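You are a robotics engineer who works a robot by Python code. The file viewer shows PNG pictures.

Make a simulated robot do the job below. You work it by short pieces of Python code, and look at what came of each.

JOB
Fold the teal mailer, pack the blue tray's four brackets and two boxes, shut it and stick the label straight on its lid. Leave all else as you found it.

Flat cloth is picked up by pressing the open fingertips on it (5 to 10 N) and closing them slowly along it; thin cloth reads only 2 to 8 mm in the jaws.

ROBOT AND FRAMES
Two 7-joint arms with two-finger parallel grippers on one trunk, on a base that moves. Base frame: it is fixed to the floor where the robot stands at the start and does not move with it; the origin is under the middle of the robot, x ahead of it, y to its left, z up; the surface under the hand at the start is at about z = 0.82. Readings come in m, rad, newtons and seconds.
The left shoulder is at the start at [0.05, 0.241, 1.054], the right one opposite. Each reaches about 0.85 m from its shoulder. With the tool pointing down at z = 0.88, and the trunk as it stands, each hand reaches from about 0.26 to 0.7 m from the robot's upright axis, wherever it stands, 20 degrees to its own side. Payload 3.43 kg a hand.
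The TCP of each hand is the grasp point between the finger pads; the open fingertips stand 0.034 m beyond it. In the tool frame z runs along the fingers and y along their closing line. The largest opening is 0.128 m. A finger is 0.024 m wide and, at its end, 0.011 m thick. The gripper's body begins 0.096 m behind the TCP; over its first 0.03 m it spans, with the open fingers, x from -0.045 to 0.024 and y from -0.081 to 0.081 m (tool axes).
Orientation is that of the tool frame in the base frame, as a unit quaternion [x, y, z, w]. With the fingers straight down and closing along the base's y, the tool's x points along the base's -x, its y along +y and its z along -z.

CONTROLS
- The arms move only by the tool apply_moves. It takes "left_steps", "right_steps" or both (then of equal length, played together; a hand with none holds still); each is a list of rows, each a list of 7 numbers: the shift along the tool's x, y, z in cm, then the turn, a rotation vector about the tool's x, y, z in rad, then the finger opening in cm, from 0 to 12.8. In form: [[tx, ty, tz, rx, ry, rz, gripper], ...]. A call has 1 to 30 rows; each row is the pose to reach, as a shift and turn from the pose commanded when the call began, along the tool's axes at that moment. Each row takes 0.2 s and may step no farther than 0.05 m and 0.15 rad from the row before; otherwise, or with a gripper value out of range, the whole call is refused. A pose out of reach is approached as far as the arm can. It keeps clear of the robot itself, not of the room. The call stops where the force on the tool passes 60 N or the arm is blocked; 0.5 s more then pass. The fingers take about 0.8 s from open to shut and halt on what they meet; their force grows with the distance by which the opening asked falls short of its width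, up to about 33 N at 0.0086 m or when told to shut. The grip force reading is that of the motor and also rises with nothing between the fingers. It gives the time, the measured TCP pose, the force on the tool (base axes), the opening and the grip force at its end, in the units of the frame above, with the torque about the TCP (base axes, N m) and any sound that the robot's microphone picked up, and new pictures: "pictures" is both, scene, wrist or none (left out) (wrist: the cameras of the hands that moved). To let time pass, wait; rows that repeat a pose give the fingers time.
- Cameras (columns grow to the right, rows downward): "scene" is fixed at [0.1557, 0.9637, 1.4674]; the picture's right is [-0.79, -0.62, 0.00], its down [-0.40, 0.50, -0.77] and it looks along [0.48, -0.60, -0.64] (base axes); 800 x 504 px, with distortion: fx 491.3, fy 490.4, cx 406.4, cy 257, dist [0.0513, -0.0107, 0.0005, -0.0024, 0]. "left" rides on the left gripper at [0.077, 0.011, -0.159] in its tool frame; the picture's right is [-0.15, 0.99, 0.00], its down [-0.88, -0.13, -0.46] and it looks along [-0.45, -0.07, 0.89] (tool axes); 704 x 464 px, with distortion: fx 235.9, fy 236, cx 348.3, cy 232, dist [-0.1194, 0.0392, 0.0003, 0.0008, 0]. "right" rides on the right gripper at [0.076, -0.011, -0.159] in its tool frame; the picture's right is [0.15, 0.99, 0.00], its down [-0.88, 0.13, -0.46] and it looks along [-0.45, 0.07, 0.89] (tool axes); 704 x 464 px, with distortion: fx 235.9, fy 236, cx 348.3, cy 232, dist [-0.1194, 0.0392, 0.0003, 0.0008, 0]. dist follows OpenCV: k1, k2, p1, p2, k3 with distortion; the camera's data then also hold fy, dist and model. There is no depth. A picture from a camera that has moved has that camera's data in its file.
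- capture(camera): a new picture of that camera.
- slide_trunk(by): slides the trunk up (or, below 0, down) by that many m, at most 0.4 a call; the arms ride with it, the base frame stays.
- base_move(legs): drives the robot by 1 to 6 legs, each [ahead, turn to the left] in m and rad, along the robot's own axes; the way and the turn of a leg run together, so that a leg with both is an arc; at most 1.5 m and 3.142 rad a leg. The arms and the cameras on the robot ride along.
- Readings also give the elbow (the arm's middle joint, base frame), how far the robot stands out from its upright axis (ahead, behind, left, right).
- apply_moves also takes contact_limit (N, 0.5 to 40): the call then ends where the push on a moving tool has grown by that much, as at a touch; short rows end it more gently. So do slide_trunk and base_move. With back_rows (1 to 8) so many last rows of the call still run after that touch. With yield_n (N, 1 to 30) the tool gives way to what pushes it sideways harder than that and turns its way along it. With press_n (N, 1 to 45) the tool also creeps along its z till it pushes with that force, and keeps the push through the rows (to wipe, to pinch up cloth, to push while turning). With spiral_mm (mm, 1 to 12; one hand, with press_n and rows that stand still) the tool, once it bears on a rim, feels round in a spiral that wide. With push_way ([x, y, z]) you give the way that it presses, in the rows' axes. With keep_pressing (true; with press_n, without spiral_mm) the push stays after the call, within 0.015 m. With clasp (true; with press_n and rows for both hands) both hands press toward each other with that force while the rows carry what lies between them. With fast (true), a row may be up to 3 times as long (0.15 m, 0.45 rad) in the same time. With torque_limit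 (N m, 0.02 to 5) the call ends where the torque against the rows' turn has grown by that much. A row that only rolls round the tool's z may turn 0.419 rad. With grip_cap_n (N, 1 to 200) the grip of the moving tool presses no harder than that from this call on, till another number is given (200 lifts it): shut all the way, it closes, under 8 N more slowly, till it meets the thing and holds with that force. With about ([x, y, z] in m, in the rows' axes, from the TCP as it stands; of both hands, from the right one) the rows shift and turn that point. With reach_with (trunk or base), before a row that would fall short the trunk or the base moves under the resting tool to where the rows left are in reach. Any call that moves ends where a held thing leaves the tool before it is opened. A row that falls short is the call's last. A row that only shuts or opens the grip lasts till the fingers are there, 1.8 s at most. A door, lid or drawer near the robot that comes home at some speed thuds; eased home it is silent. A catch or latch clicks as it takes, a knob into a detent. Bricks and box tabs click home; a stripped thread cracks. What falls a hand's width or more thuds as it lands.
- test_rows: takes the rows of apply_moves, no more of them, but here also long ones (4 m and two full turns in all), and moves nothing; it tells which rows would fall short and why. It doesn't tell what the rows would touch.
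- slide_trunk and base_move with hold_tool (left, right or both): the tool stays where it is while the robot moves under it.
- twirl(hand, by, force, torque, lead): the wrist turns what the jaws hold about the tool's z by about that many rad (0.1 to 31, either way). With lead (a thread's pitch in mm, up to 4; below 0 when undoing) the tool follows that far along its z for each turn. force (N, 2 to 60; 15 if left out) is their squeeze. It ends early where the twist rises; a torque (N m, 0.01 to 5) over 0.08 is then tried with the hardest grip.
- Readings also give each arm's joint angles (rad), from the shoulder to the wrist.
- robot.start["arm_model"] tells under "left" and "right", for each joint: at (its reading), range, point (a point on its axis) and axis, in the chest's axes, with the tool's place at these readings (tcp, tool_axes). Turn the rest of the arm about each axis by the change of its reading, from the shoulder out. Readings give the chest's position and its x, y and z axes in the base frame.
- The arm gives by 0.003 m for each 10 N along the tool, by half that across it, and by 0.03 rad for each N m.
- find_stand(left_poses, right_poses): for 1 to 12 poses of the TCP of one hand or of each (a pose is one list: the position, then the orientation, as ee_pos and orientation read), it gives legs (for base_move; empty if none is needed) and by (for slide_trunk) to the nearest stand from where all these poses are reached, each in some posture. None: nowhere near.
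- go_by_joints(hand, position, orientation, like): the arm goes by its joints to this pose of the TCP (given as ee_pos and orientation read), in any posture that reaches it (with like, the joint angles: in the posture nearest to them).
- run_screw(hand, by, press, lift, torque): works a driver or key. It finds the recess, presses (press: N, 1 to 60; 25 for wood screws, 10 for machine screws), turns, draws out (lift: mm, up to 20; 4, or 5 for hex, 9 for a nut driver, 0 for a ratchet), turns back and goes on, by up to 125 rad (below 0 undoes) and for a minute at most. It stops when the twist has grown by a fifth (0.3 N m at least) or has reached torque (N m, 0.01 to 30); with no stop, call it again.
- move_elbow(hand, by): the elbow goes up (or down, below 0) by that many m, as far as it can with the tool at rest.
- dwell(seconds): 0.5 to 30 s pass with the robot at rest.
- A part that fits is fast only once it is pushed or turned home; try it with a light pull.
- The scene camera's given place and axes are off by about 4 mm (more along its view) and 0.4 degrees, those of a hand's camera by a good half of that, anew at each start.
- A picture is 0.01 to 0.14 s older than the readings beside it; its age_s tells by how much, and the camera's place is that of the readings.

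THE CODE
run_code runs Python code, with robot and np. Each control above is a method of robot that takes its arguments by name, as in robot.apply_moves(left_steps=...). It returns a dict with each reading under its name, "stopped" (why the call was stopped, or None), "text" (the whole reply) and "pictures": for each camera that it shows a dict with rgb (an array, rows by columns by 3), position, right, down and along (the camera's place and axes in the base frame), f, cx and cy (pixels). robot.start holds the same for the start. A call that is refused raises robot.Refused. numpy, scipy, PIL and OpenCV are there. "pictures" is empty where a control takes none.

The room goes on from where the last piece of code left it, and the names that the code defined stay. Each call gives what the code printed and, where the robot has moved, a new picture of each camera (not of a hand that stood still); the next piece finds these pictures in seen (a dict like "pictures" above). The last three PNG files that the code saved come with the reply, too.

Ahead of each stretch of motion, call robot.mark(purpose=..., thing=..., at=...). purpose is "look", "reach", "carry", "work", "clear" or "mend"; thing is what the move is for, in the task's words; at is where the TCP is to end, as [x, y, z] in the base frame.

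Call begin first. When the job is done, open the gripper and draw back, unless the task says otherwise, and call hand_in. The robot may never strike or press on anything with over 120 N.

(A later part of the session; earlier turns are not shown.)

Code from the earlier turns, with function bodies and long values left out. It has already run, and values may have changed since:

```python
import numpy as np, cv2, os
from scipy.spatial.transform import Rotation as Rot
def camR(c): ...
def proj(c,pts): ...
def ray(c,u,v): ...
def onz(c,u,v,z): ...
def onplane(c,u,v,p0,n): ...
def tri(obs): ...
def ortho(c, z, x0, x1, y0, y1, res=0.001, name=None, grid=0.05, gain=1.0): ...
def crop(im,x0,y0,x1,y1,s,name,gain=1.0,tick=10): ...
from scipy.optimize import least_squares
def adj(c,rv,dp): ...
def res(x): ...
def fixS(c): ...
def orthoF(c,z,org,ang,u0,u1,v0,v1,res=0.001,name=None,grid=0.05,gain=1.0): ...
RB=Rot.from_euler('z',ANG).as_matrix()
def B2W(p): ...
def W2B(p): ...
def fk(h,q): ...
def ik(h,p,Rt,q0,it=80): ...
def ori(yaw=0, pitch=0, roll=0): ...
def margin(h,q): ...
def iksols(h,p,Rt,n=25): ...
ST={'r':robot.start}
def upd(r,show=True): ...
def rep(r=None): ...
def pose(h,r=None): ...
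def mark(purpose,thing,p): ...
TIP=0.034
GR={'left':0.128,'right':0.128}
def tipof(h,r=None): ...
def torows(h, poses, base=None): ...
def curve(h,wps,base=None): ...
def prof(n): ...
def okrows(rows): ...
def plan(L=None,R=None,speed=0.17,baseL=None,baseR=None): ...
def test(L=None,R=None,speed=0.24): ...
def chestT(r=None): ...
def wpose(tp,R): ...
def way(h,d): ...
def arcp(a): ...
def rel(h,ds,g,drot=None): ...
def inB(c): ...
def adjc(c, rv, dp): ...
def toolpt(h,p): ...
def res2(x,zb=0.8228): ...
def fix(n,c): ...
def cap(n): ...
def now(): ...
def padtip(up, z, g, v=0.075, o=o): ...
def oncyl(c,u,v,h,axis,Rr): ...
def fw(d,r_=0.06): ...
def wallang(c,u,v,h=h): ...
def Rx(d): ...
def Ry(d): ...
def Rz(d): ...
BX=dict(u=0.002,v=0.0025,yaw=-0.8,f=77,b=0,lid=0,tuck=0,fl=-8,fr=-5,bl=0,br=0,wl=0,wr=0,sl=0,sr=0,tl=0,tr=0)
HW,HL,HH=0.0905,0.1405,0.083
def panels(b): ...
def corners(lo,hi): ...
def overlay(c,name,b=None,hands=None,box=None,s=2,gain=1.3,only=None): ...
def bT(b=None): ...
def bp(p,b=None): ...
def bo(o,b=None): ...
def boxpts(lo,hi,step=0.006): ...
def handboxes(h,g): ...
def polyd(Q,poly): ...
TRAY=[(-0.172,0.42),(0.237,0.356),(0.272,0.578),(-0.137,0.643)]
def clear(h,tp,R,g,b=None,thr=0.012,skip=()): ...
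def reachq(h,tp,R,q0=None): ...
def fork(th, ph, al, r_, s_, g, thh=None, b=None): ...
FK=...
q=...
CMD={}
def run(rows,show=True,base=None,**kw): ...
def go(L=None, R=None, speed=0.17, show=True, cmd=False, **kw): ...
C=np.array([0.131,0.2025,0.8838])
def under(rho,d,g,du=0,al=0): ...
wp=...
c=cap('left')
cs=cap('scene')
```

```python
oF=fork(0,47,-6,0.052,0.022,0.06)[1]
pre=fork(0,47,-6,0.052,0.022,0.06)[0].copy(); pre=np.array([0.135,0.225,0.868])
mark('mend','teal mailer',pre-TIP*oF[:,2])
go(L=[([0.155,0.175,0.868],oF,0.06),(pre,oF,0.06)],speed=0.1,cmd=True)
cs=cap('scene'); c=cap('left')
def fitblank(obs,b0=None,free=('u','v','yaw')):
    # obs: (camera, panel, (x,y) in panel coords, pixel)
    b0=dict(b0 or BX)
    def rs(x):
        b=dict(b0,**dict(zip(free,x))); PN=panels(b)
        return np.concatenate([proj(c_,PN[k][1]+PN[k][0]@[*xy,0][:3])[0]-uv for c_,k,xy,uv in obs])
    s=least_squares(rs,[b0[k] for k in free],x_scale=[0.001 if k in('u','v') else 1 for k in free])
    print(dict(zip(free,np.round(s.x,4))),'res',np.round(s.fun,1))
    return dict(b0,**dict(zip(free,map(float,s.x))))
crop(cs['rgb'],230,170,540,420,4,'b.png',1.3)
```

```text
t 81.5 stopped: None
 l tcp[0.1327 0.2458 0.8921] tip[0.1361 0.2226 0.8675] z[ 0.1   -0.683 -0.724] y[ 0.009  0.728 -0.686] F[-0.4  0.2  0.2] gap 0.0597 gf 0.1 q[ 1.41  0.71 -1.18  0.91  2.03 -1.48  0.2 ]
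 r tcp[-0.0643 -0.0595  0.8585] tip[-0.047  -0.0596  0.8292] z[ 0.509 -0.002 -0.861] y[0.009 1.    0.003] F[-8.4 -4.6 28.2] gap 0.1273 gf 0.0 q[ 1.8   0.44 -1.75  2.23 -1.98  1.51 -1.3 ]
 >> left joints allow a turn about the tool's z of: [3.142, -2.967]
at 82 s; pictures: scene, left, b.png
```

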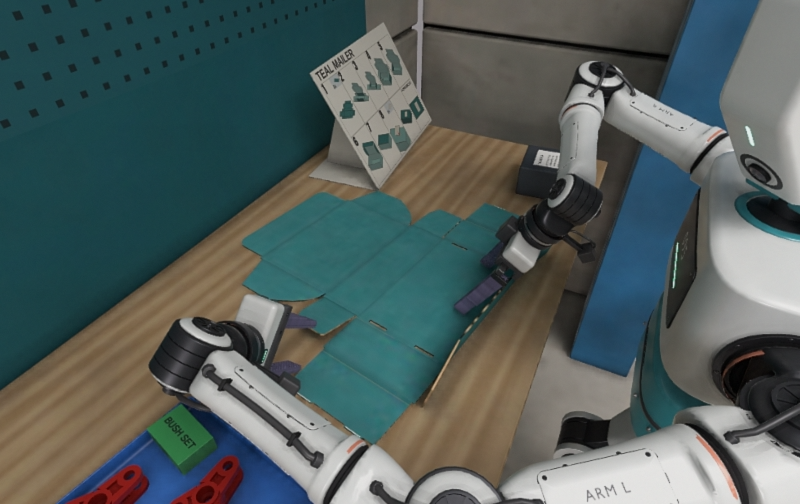

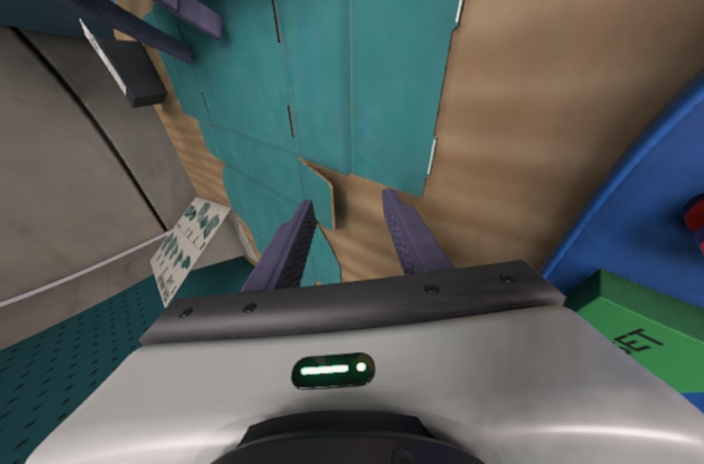

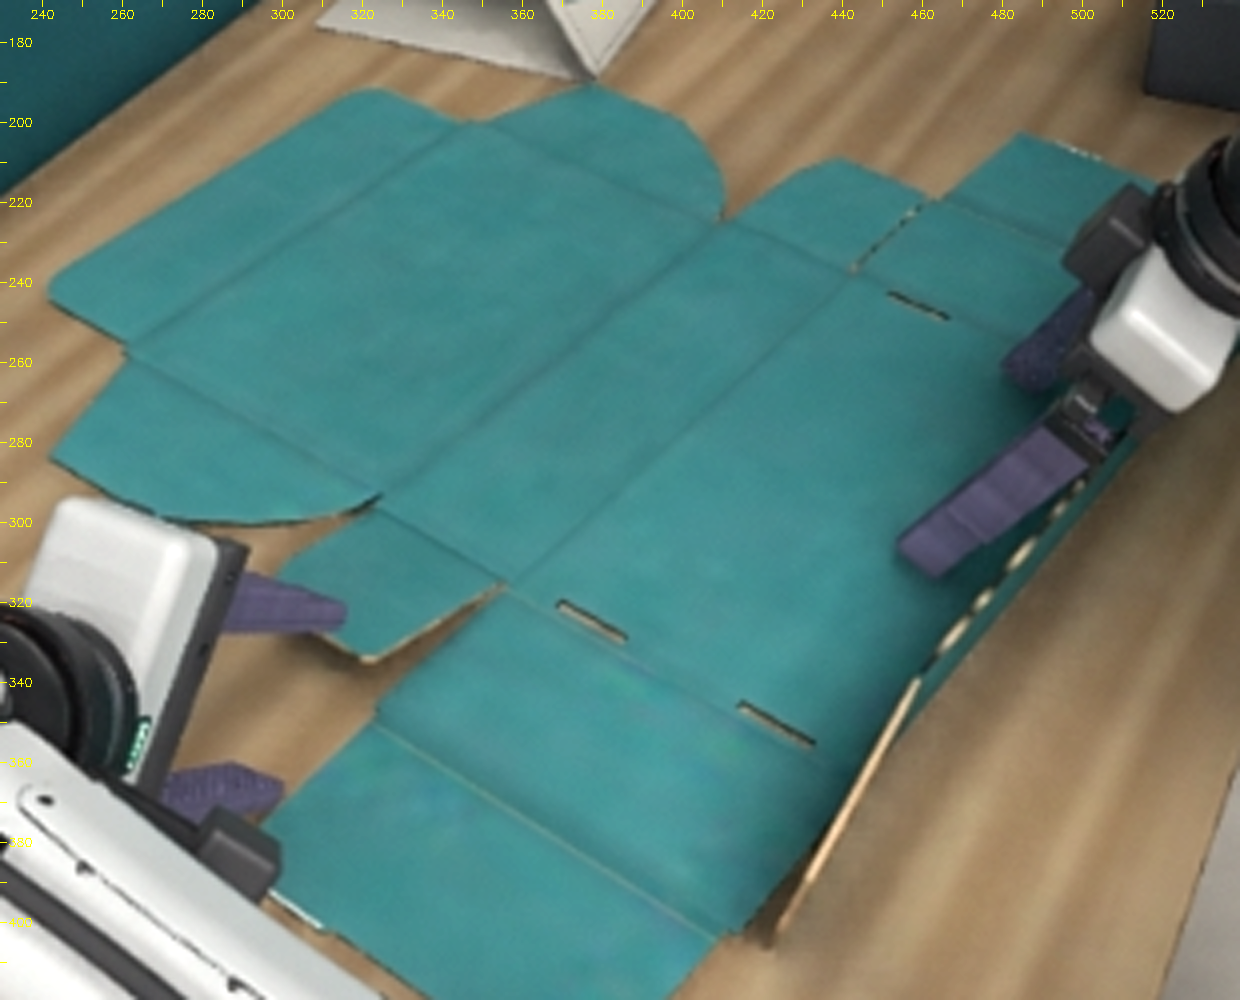

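```python
SL={'BLb':(0.066,0.1366),'BLf':(0.030,0.1366),'FLb':(-0.030,0.1366),'FLf':(-0.0667,0.1366),'BRb':(0.066,-0.1366),'BRf':(0.030,-0.1366),'FRb':(-0.030,-0.1366),'FRf':(-0.0667,-0.1366)}
def slots(c_,**kw): return [(c_,'base',SL[k],v) for k,v in kw.items()]
BX=fitblank(slots(cs,BLb=(369,320.25),BLf=(386.25,329.25),FLb=(414.25,345.75),FLf=(433.25,355.5),BRb=(451.5,242.75),BRf=(467,248.75)))
tgt=dict(BX,u=-0.012,v=-0.005,yaw=0.0)
tr=tipof('right'); Rr_=pose('right')[1]
R0b,t0b=bT(BX); loc=R0b.T@(tr-t0b); print('hand in blank',loc)
wp=[(bp(loc,tgt)+[0,0.002,0],Rz(1.15*(tgt['yaw']-BX['yaw']))@Rr_,0.128)]
mark('mend','teal mailer',wp[0][0]-TIP*wp[0][1][:,2])
go(R=wp,speed=0.04,press_n=20,push_way=way('right',[0,0,-1]),keep_pressing=True)
cs=cap('scene'); c=cap('left')
overlay(cs,'b.png',dict(tgt,bl=20),box=(200,170,540,480),s=4)
```

```text
{'u': np.float64(-0.0033), 'v': np.float64(-0.0254), 'yaw': np.float64(-9.965)} res [ 0.8  0.  -0.3  0.1  0.2 -0.4 -0.4  0.2  0.2 -0.1 -0.5  0.3]
hand in blank [-0.037  -0.0412  0.8292]
t 83.8 stopped: None
 l tcp[0.1343 0.2474 0.8906] tip[0.1376 0.2242 0.866 ] z[ 0.099 -0.683 -0.724] y[ 0.01   0.728 -0.686] F[ 0.1 -0.  -0.6] gap 0.0597 gf 0.0 q[ 1.41  0.71 -1.18  0.91  2.03 -1.48  0.2 ]
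 r tcp[-0.0613 -0.049   0.8576] tip[-0.0441 -0.0462  0.8284] z[ 0.506  0.083 -0.859] y[-0.163  0.987 -0.001] F[ 0.1 -5.6 19.9] gap 0.1276 gf 0.1 q[ 1.8   0.48 -1.76  2.24 -2.    1.41 -1.47]
 >> right joints allow a turn about the tool's z of: [4.887, -1.745]
at 84 s; pictures: scene, right, b.png
```

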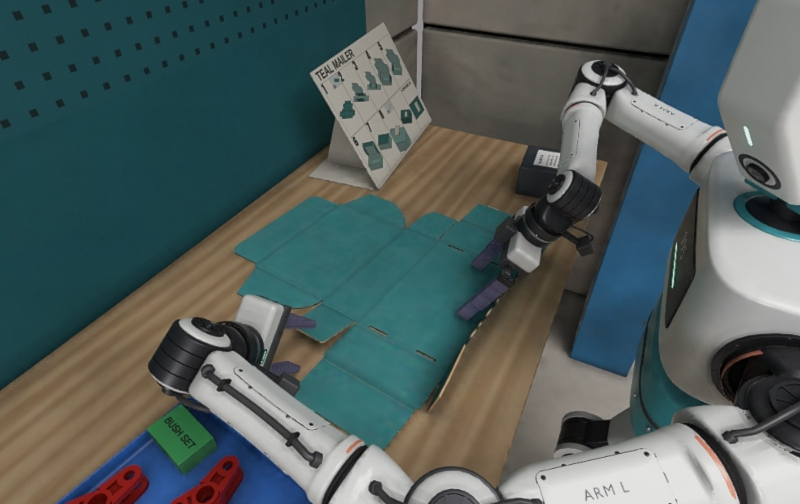

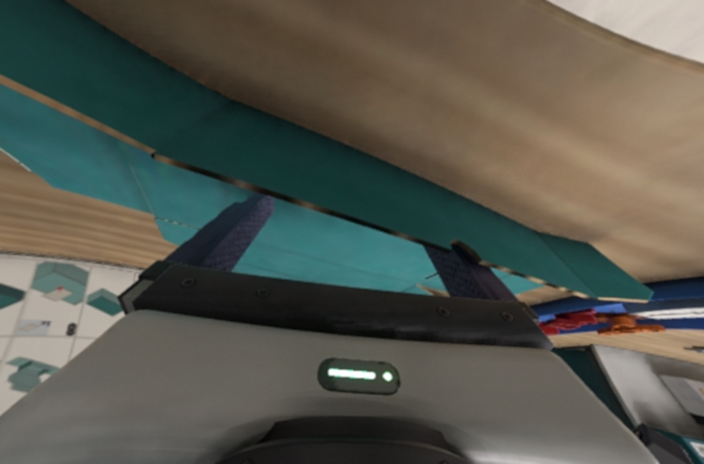

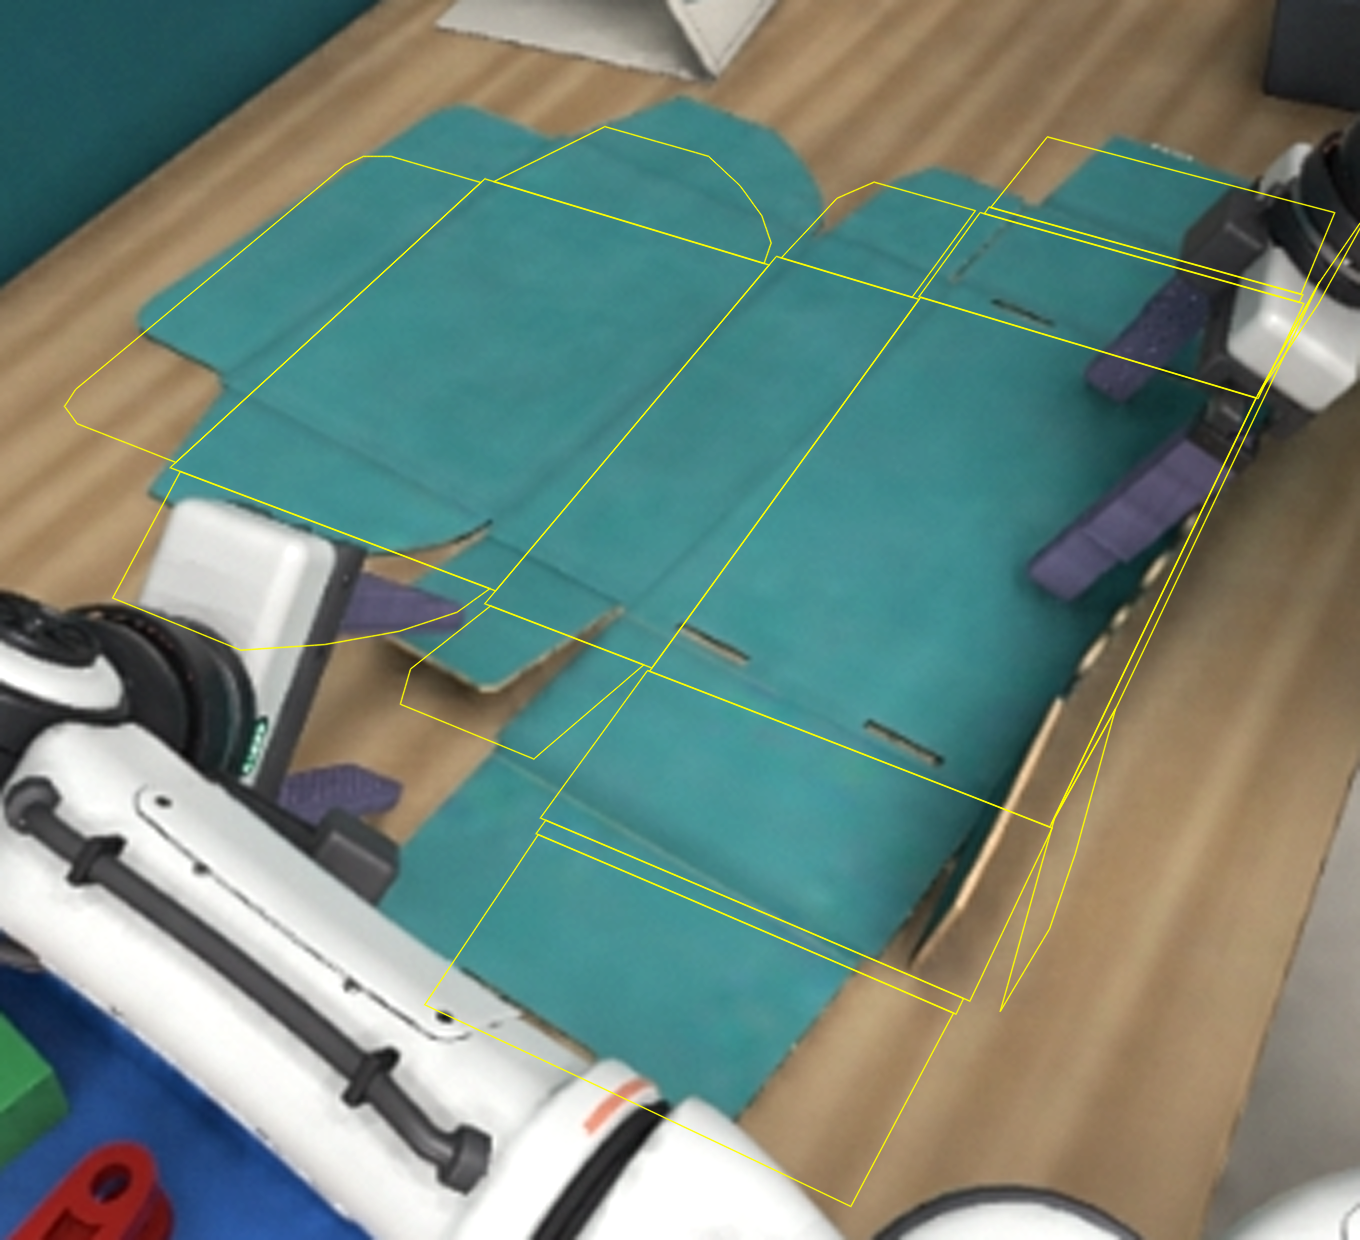

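```python
def wrench(h):
    r=ST['r']; return RB.T@np.array(r[h+'_force']),RB.T@np.array(r[h+'_torque'])
Fw,Tw=wrench('right'); p,R=pose('right')
Tt=Tw-np.cross(TIP*R[:,2]+0.012*R[:,0],Fw)
print(Fw,Tw,'about tip line',Tt,'load centre along y:',np.cross(R[:,1],[0,0,1])@Tt/Fw[2])
BX=fitblank(slots(cs,BLb=(369.5,326),BLf=(386.5,334.3),FLb=(416,350.3),FLf=(435.3,360),BRb=(447.5,245),BRf=(463,250.5)))
BX=fitblank([(cs,'bl',(0.0865,-0.066),(299.5,330.5))] if False else [(cs,'bl',(0.0865,-0.005),(321,342))],BX,free=('bl',))
overlay(c,'a.png',BX,box=(200,20,520,300),s=4)
```

```text
[ 0.0923 -5.5535 19.9   ] [-0.1108 -0.129  -0.72  ] about tip line [ 0.0634  0.0143 -0.6808] load centre along y: 0.003259006131233709
{'u': np.float64(-0.0043), 'v': np.float64(-0.0172), 'yaw': np.float64(-7.5941)} res [ 0.  -0.1 -0.   0.4  0.1 -0.2 -0.1 -0.   0.2 -0.3 -0.2  0.2]
{'bl': np.float64(15.9991)} res [0.8 0.1]
at 84 s; pictures: a.png
```

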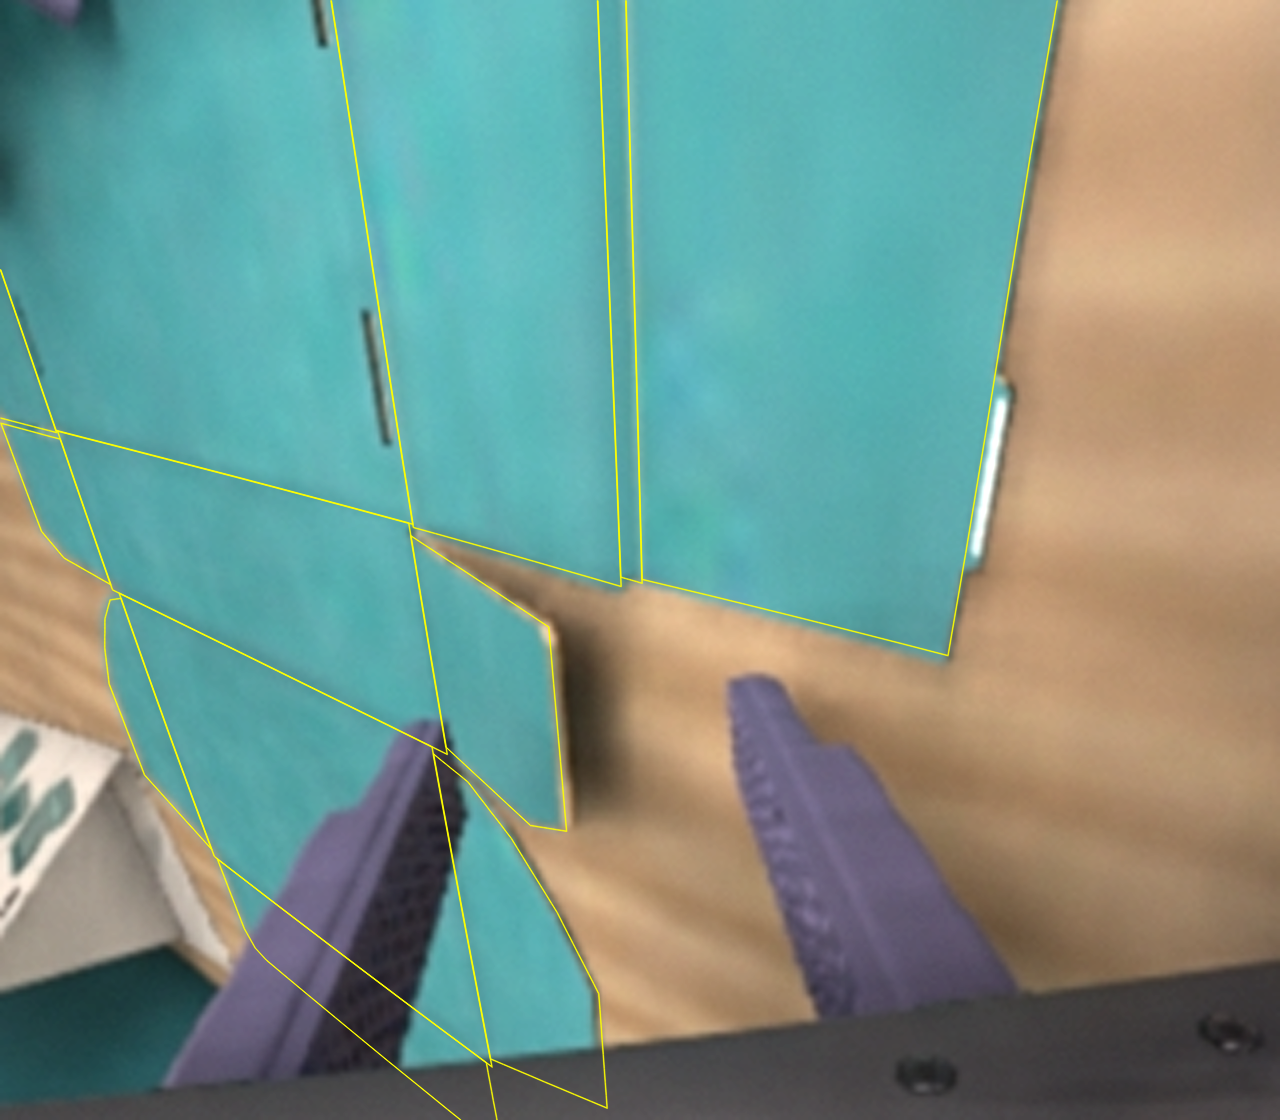

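```python
def entry(vv,g,sl=33,al=-16,r_=0.05,z=0.833):
    R=fork(0,sl,al,r_,0,g)[1]
    Pe=bp([HW+r_,vv,z]); return (Pe-R[:,1]*g/2,R,g)
EN=[entry(0.245,0.045,r_=0.035,z=0.835),entry(0.215,0.045,r_=0.042),entry(0.185,0.04,r_=0.048),entry(0.1615,0.028,r_=0.052)]
FK=[(1,33,-16,0.052,0.022,0.011),(15,33,-11,0.054,0.02,0.011),(30,31,-2,0.056,0.018,0.011),(45,26,9,0.057,0.008,0.012),(60,18,19,0.06,-0.006,0.024),(75,10,26,0.063,-0.014,0.042),(90,2,29,0.065,-0.014,0.065),(110,0,29,0.068,-0.014,0.09,97),(125,0,29,0.07,-0.014,0.1,100),(143,0,29,0.072,-0.014,0.1,103)]
q=None
for w in EN:
    q,e=reachq('left',w[0],w[1],q); print(round(e,4),np.round(q,2),clear('left',*w,dict(BX,bl=25),skip=('bl',)))
for f in FK:
    tp,R,g_=fork(*f); q,e=reachq('left',tp,R,q)
    th=f[0]; b=dict(BX,b=th,bl=f[1] if th<130 else -15,lid=0 if th<=122 else 122-th)
    print(f,round(e,4),np.round(q,2),clear('left',tp,R,g_,b,skip=('bl','b')))
print(clear('right',tipof('right'),pose('right')[1],0.128,dict(BX,b=143,lid=-21)))
```

```text
0.0 [ 1.24  0.71 -1.07  0.89  2.19 -1.35  0.04] [('tip+1', 'table', 4)]
0.0 [ 1.24  0.68 -1.08  0.94  2.17 -1.29  0.08] [('tip+1', 'table', 2), ('fin+1', 'table', 11)]
0.0 [ 1.24  0.65 -1.09  0.98  2.15 -1.24  0.13] [('tip+1', 'table', 2), ('fin+1', 'table', 11)]
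0.0 [ 1.23  0.62 -1.1   0.99  2.14 -1.2   0.15] [('tip+1', 'table', 2), ('fin+1', 'table', 11)]
(1, 33, -16, 0.052, 0.022, 0.011) 0.0001 [ 1.21  0.63 -1.1   1.    2.14 -1.18  0.12] [('tip+1', 'table', 2), ('fin+1', 'table', 11)]
(15, 33, -11, 0.054, 0.02, 0.011) 0.0 [ 1.16  0.67 -1.04  1.08  2.15 -1.13 -0.07] [('tip+1', 'table', 12)]
(30, 31, -2, 0.056, 0.018, 0.011) 0.0 [ 1.15  0.65 -0.99  1.04  2.18 -1.2  -0.31] []
(45, 26, 9, 0.057, 0.008, 0.012) 0.0001 [ 1.18  0.58 -0.96  0.91  2.19 -1.35 -0.59] []
(60, 18, 19, 0.06, -0.006, 0.024) 0.0001 [ 1.24  0.51 -0.96  0.81  2.17 -1.48 -0.86] [('tip+1', 'lid', 12)]
(75, 10, 26, 0.063, -0.014, 0.042) 0.0 [ 1.23  0.54 -0.94  0.93  2.14 -1.5  -1.06] [('tip+1', 'lid', 5), ('tip+1', 'wl', 5), ('fin+1', 'wl', 4)]
(90, 2, 29, 0.065, -0.014, 0.065) 0.0 [ 1.16  0.64 -0.91  1.14  2.12 -1.47 -1.26] [('tip+1', 'lid', 3), ('tip+1', 'wl', 2), ('fin+1', 'lid', 12), ('fin+1', 'wl', 1)]
(110, 0, 29, 0.068, -0.014, 0.09, 97) 0.0001 [ 1.05  0.77 -0.86  1.39  2.13 -1.38 -1.31] [('tip+1', 'lid', 4), ('tip+1', 'wl', 5), ('fin+1', 'wl', 5)]
(125, 0, 29, 0.07, -0.014, 0.1, 100) 0.0 [ 0.97  0.85 -0.84  1.53  2.13 -1.3  -1.34] [('tip+1', 'lid', 6), ('tip+1', 'wl', 7), ('fin+1', 'wl', 8)]
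(143, 0, 29, 0.072, -0.014, 0.1, 103) 0.0 [ 0.88  0.91 -0.82  1.63  2.13 -1.23 -1.4 ] [('tip+1', 'lid', 7), ('tip+1', 'wl', 8), ('fin+1', 'wl', 10), ('tip-1', 'base', 11)]
[('tip+1', 'table', 2), ('tip+1', 'base', 0), ('fin+1', 'f', 0), ('tip-1', 'table', 2), ('tip-1', 'base', 0), ('motor', 'lid', 0), ('motor', 'tuck', 0)]
at 84 s; pictures: none, as the robot has not moved
```

```python
mark('reach','teal mailer back left ear',EN[-1][0]-TIP*EN[-1][1][:,2])
go(L=[(EN[0][0]+[0,0,0.001],EN[0][1],EN[0][2]),(entry(0.232,0.045,r_=0.038,z=0.8345))],speed=0.1)
r=go(L=EN[1:],speed=0.025,contact_limit=6)
c=cap('left'); overlay(c,'a.png',dict(BX,bl=33),box=(200,20,520,300),s=4)
```

```text
t 86.4 stopped: None
 l tcp[0.1452 0.2122 0.8719] tip[0.1508 0.1837 0.8542] z[ 0.165 -0.839 -0.519] y[ 0.072  0.535 -0.842] F[-0.6  0.2 -0.3] gap 0.0455 gf 0.1 q[ 1.24  0.7  -1.08  0.91  2.2  -1.32  0.05]
 r tcp[-0.0613 -0.0489  0.8575] tip[-0.0441 -0.0461  0.8283] z[ 0.506  0.083 -0.859] y[-0.163  0.987 -0.001] F[-0.7 -6.5 20.7] gap 0.1276 gf 0.1 q[ 1.8   0.48 -1.76  2.24 -2.01  1.41 -1.47]
 >> left joints allow a turn about the tool's z of: [3.142, -3.142]
t 88.6 stopped: stopped in row 8 (left hand): the force on the tool changed by as much as was asked; the commanded pose now lies on the row's line, as far along as the tool got
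 l tcp[0.1494 0.1842 0.8703] tip[0.155  0.1559 0.8523] z[ 0.166 -0.832 -0.529] y[ 0.072  0.545 -0.835] F[-0.3 -0.5  0.9] gap 0.0423 gf 0.0 q[ 1.24  0.66 -1.09  0.94  2.16 -1.27  0.1 ]
 r tcp[-0.0613 -0.0489  0.8575] tip[-0.0441 -0.0461  0.8283] z[ 0.506  0.083 -0.859] y[-0.163  0.987 -0.001] F[-0.8 -5.9 20.7] gap 0.1276 gf 0.2 q[ 1.8   0.48 -1.76  2.24 -2.01  1.41 -1.47]
 >> left joints allow a turn about the tool's z of: [3.142, -3.142] | stopped in row 8 (left hand): the force on the tool changed by as much as was asked; the commanded pose now lies on the row's line, as far along as the tool got
at 89 s; pictures: scene, left, a.png
```

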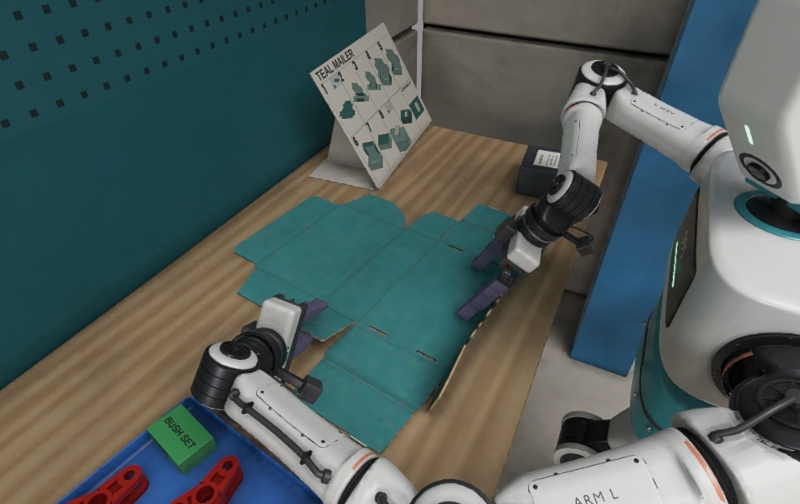

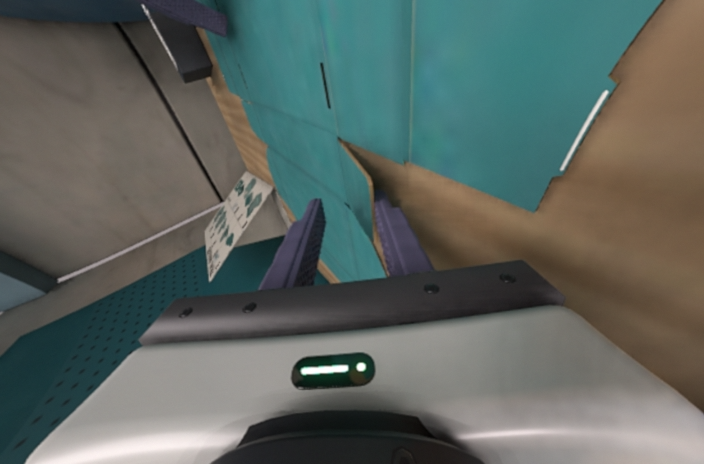

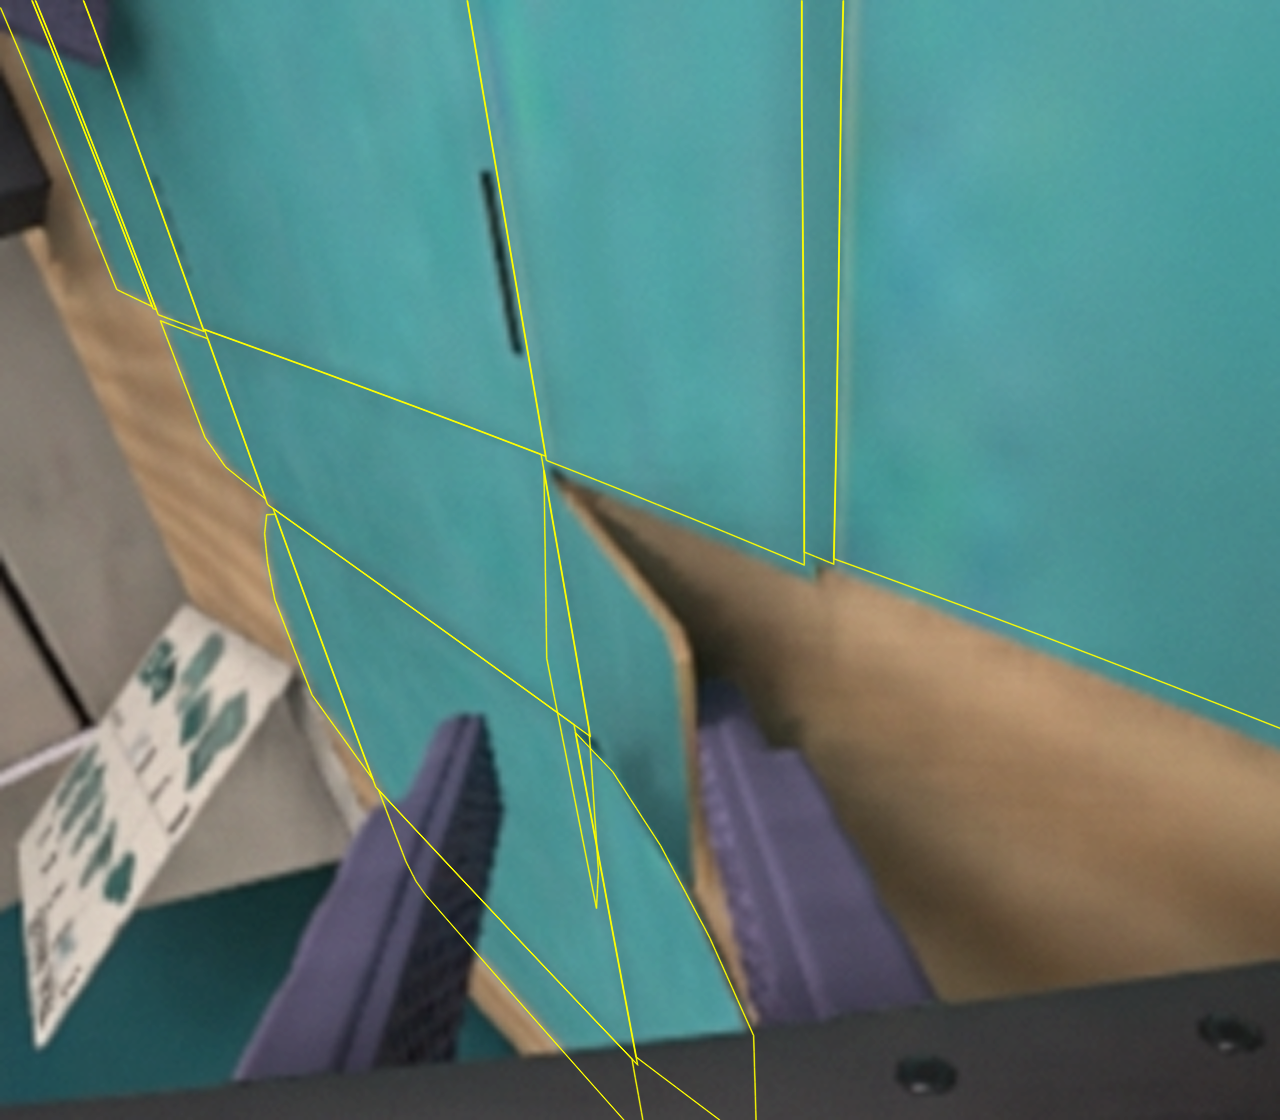

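```python
def onpad(ph,sl,al,r_,d,g):
    R=fork(0,sl,al,r_,0,g)[1]; a=np.radians(ph)
    Cn=bp([HW+r_+d*np.sin(np.radians(al)),HL+0.0865*np.cos(a)+0.003*np.sin(a),0.823+0.0865*np.sin(a)-0.003*np.cos(a)])
    return (Cn+d*R[:,2]-R[:,1]*g/2,R,g)
wp=[onpad(27,37,-15,0.044,0.023,0.042),onpad(37,41,-14,0.045,0.024,0.042),fork(0,45,-13,0.046,0.06,0.04),fork(0,45,-12,0.05,0.04,0.034)]
print([np.round(w[0],4) for w in wp],tipof('left'))
mark('reach','teal mailer back left ear',fork(0,45,-12,0.054,0.016,0.02)[0]-TIP*wp[-1][1][:,2])
go(L=wp,speed=0.06)
F_=wrench('left')[0]
if np.linalg.norm(F_)<5:
    go(L=[fork(0,45,-12,0.054,0.016,0.022)],speed=0.025,contact_limit=6)
c=cap('left'); overlay(c,'a.png',dict(BX,bl=45),box=(200,20,520,300),s=4)
```

```text
[array([0.154 , 0.1519, 0.863 ]), array([0.1538, 0.1433, 0.8732]), array([0.1536, 0.1342, 0.8774]), array([0.156 , 0.1217, 0.8612])] [0.155  0.1559 0.8523]
t 90.6 stopped: None
 l tcp[0.152  0.1455 0.8824] tip[0.156  0.1212 0.8589] z[ 0.119 -0.713 -0.691] y[ 0.093  0.701 -0.707] F[ 0.1  0.2 -0.4] gap 0.0339 gf 0.0 q[ 1.38  0.57 -1.18  0.96  1.99 -1.32  0.25]
 r tcp[-0.0612 -0.0488  0.8575] tip[-0.044  -0.046   0.8283] z[ 0.506  0.083 -0.859] y[-0.163  0.987 -0.001] F[-1.5 -6.1 20.5] gap 0.1276 gf 0.0 q[ 1.8   0.48 -1.76  2.24 -2.01  1.41 -1.47]
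 >> left joints allow a turn about the tool's z of: [3.142, -2.793]
t 92.3 stopped: None
 l tcp[0.1547 0.1327 0.8655] tip[0.1587 0.1085 0.842 ] z[ 0.117 -0.713 -0.691] y[ 0.092  0.701 -0.707] F[ 0.1  3.1 -0.1] gap 0.0228 gf 1.1 q[ 1.35  0.54 -1.19  0.95  1.97 -1.28  0.24]
 r tcp[-0.0612 -0.0488  0.8575] tip[-0.044  -0.046   0.8283] z[ 0.506  0.083 -0.859] y[-0.163  0.987 -0.001] F[ 0.  -5.4 21.3] gap 0.1276 gf 0.1 q[ 1.8   0.48 -1.76  2.24 -2.01  1.41 -1.47]
 >> left joints allow a turn about the tool's z of: [3.142, -2.793]
at 92 s; pictures: scene, left, a.png
```

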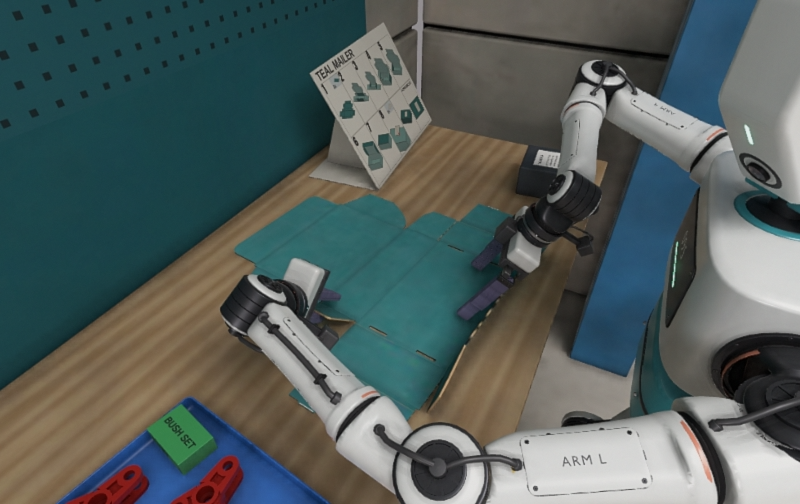

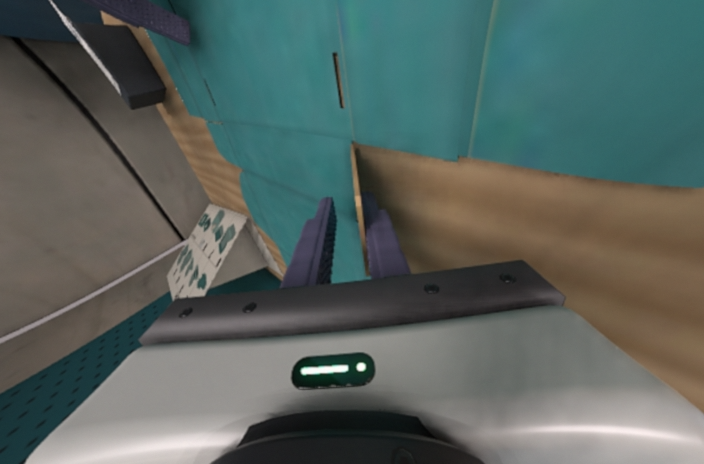

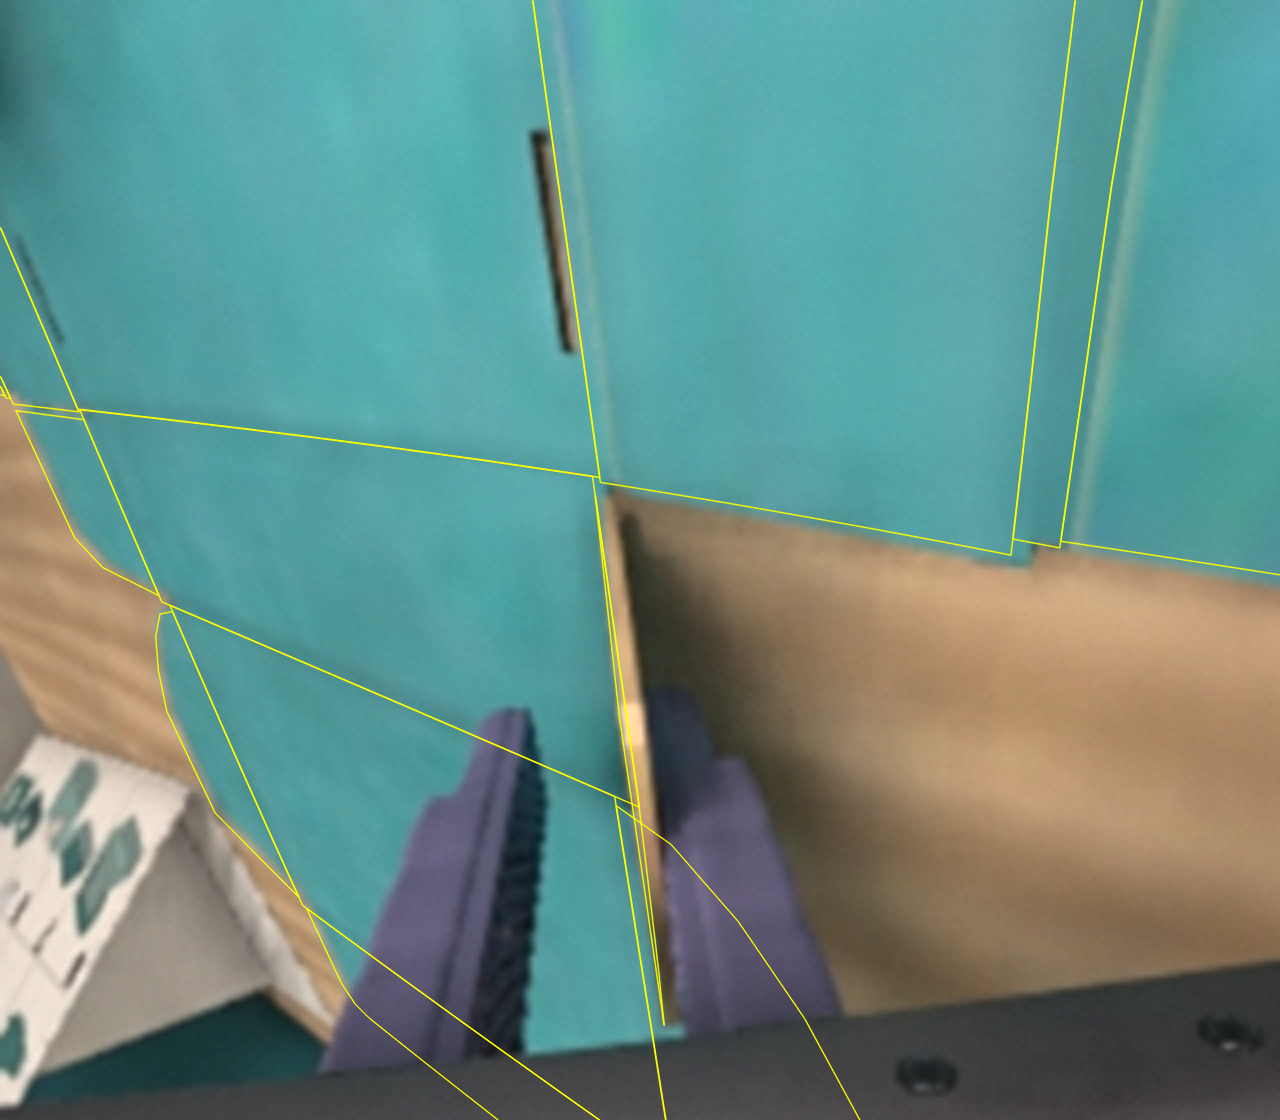

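```python
def fork2(th,ph,al,lag,g,r_=0.0425,s_=0.0135,b=None):
    b=b or BX
    tp,R,_=fork(th,ph,al,r_,s_,g,th-lag,b)
    return (tp-0.012*R[:,0],R,g)
print(fork2(0,45,-12,0,0.022)[0],tipof('left'))
FK=[(3,45,-12,1,0.014),(13,42,-9,5,0.012),(28,36,0,9,0.012),(45,27,12,10,0.012),(62,17,24,10,0.012),(80,7,34,8,0.012),(95,0,38,3,0.012),(115,0,38,2,0.012),(135,-4,38,2,0.012),(143,-8,38,2,0.012)]
q=None
for f in FK:
    tp,R,g_=fork2(*f); q,e=reachq('left',tp,R,q)
    th=f[0]; b=dict(BX,b=th,bl=f[1],lid=0 if th<=122 else 122-th)
    print(f,round(e,4),np.round(q,2),clear('left',tp,R,g_,b,skip=('bl','b')))
mark('work','teal mailer',pose('right')[0])
upd(robot.apply_moves(right_steps=[[0,0,0,0,0,0,12.8]]*2,press_n=32,push_way=way('right',[0,0,-1]),keep_pressing=True))
wp=[fork2(*f) for f in FK[:5]]
mark('work','teal mailer back wall',wp[-1][0]-TIP*wp[-1][1][:,2])
go(L=wp,speed=0.1,cmd=True)
c=cap('left'); cs=cap('scene'); overlay(cs,'b.png',dict(BX,b=62,bl=17),box=(200,100,540,420),s=3)
```

```text
[0.1585 0.1085 0.84  ] [0.1587 0.1085 0.842 ]
(3, 45, -12, 1, 0.014) 0.0 [ 1.33  0.56 -1.18  0.99  1.97 -1.25  0.23] [('tip+1', 'table', 5)]
(13, 42, -9, 5, 0.012) 0.0 [ 1.3   0.59 -1.14  1.01  2.01 -1.24  0.13] [('tip+1', 'table', 11)]
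(28, 36, 0, 9, 0.012) 0.0001 [ 1.28  0.56 -1.07  0.89  2.09 -1.34 -0.12] []
(45, 27, 12, 10, 0.012) 0.0001 [ 1.3   0.45 -1.02  0.64  2.15 -1.53 -0.5 ] []
(62, 17, 24, 10, 0.012) 0.0002 [ 1.43  0.26 -1.04  0.22  2.11 -1.77 -0.98] []
(80, 7, 34, 8, 0.012) 0.0002 [ 1.4   0.37 -1.05  0.52  2.07 -1.73 -1.21] []
(95, 0, 38, 3, 0.012) 0.0001 [ 1.3   0.57 -1.01  0.97  2.03 -1.54 -1.35] []
(115, 0, 38, 2, 0.012) 0.0001 [ 1.09  0.81 -0.92  1.44  1.99 -1.21 -1.48] []
(135, -4, 38, 2, 0.012) 0.0 [ 0.9   0.93 -0.84  1.66  1.96 -0.97 -1.78] [('motor', 'wl', 11)]
(143, -8, 38, 2, 0.012) 0.0 [ 0.84  0.96 -0.82  1.71  1.94 -0.91 -1.92] [('tip-1', 'sl', 12), ('motor', 'wl', 9)]
t 92.9 stopped: None
 l tcp[0.1548 0.1327 0.8654] tip[0.1587 0.1084 0.8419] z[ 0.116 -0.713 -0.691] y[ 0.094  0.701 -0.707] F[-0.1  2.7 -1.2] gap 0.0228 gf 0.9 q[ 1.35  0.54 -1.19  0.94  1.97 -1.28  0.24]
 r tcp[-0.0615 -0.0489  0.8574] tip[-0.044  -0.046   0.8284] z[ 0.513  0.084 -0.854] y[-0.162  0.987 -0.001] F[-0.4 -8.3 30.7] gap 0.1276 gf 0.1 q[ 1.79  0.48 -1.76  2.25 -2.02  1.41 -1.47]
 >> right joints allow a turn about the tool's z of: [4.887, -2.094]
t 96.8 stopped: None
 l tcp[0.1402 0.153  0.8879] tip[0.1361 0.1238 0.871 ] z[-0.118 -0.859 -0.498] y[ 0.78   0.23  -0.582] F[ 8.9 13.7 -7.2] gap 0.0154 gf 10.9 q[ 1.42  0.29 -1.    0.26  2.07 -1.74 -0.95]
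 r tcp[-0.0612 -0.0499  0.8575] tip[-0.0437 -0.0472  0.8284] z[ 0.513  0.077 -0.855] y[-0.151  0.988 -0.002] F[ -0.7 -10.7  32. ] gap 0.1276 gf 0.1 q[ 1.79  0.48 -1.76  2.25 -2.02  1.42 -1.46]
 >> left joints allow a turn about the tool's z of: [1.92, -4.014]
at 97 s; pictures: scene, left, b.png
```

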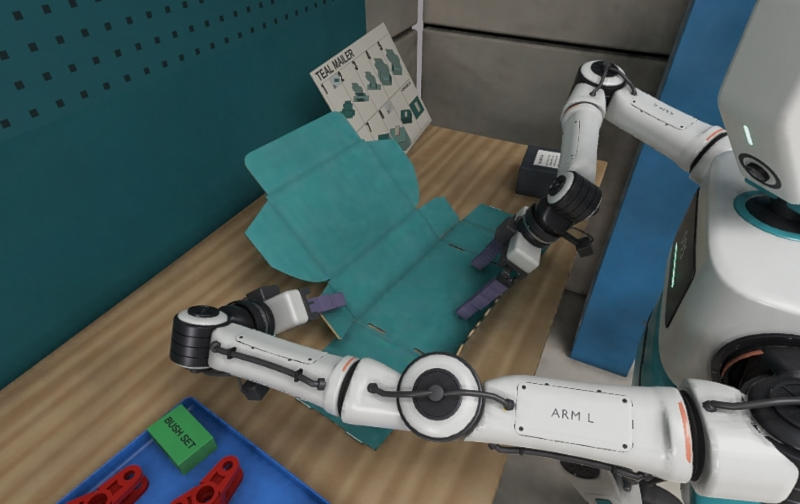

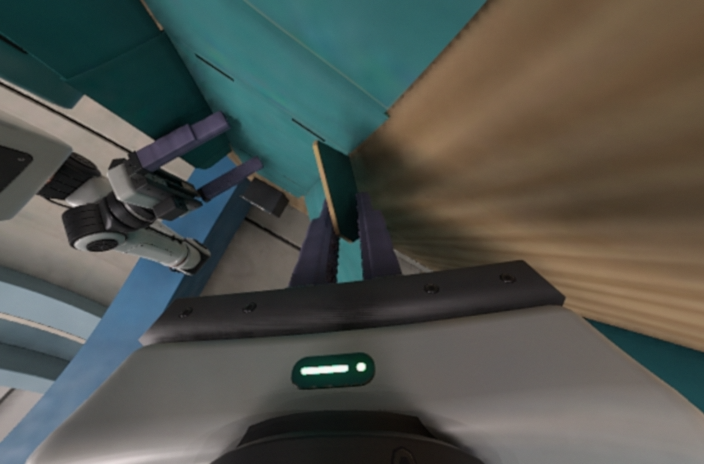

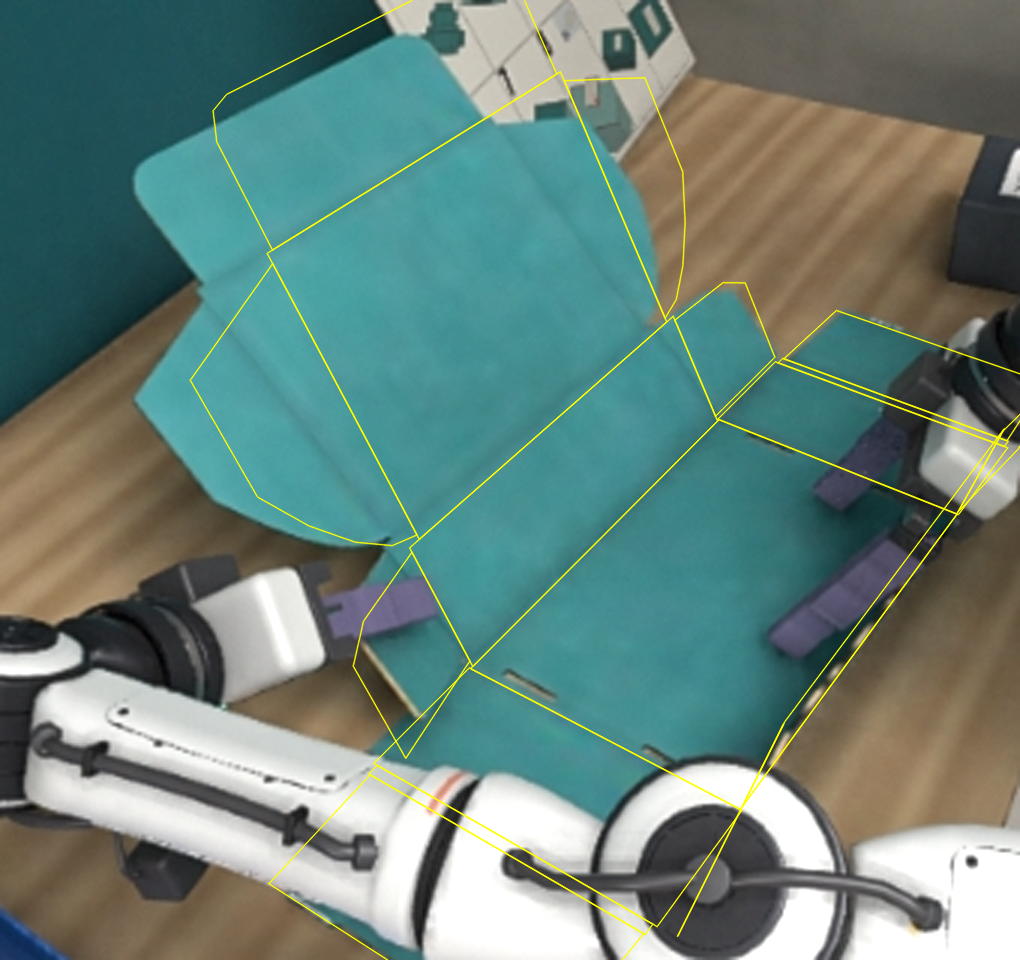

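```python
obs=slots(cs,BLb=(367.8,324.3),BLf=(385,332.3),BRf=(464,250))+[(cs,'lid',(0,0.132),(330,279.5)),(cs,'lid',(0,-0.132),(416.5,208)),(cs,'lid',(0.178,0.132),(267,195)),(cs,'wl',(0.076,-0.147),(244.5,233)),(cs,'wr',(0.076,0.147),(393.5,138.5)),(cs,'bl',(0.0865,-0.066),(320.3,314))]
Bn=fitblank(obs,dict(BX,b=50,bl=25),free=('u','v','yaw','b','lid','bl'))
overlay(c,'a.png',Bn,box=(250,80,450,300),s=5); overlay(cs,'b.png',Bn,hands=['left'],box=(270,260,400,360),s=8)
print(wrench('left'))
def inpanel(b,k,P_):
    R,t,_=panels(b)[k]; return (np.atleast_2d(P_)-t)@R
p,R=pose('left'); gg=ST['r']['left_finger_gap']
for y in(1,-1):
    print(y,inpanel(Bn,'bl',[p+R@[x_,y*gg/2,z_] for z_ in(0.034,-0.01) for x_ in(0.012,-0.012)]))
```

```text
{'u': np.float64(-0.003), 'v': np.float64(-0.0177), 'yaw': np.float64(-8.2761), 'b': np.float64(50.1343), 'lid': np.float64(-7.2104), 'bl': np.float64(31.3143)} res [ 0.7  0.5  0.3  1.4 -0.9  0.6  2.5 -0.7 -0.3 -0.  -0.7  1.  -1.5  0.1  0.9 -2.4 -0.9 -1.6]
(array([ 8.8965, 13.6906, -7.2   ]), array([ 0.3871, -0.1479,  0.75  ]))
1 [[ 0.0249 -0.0431 -0.0103]
 [ 0.0161 -0.0653 -0.0079]
 [ 0.0649 -0.0597 -0.0179]
 [ 0.0562 -0.0819 -0.0155]]
-1 [[ 0.028  -0.0427  0.0048]
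 [ 0.0192 -0.0649  0.0072]
 [ 0.068  -0.0593 -0.0028]
 [ 0.0592 -0.0815 -0.0004]]
at 97 s; pictures: a.png, b.png
```

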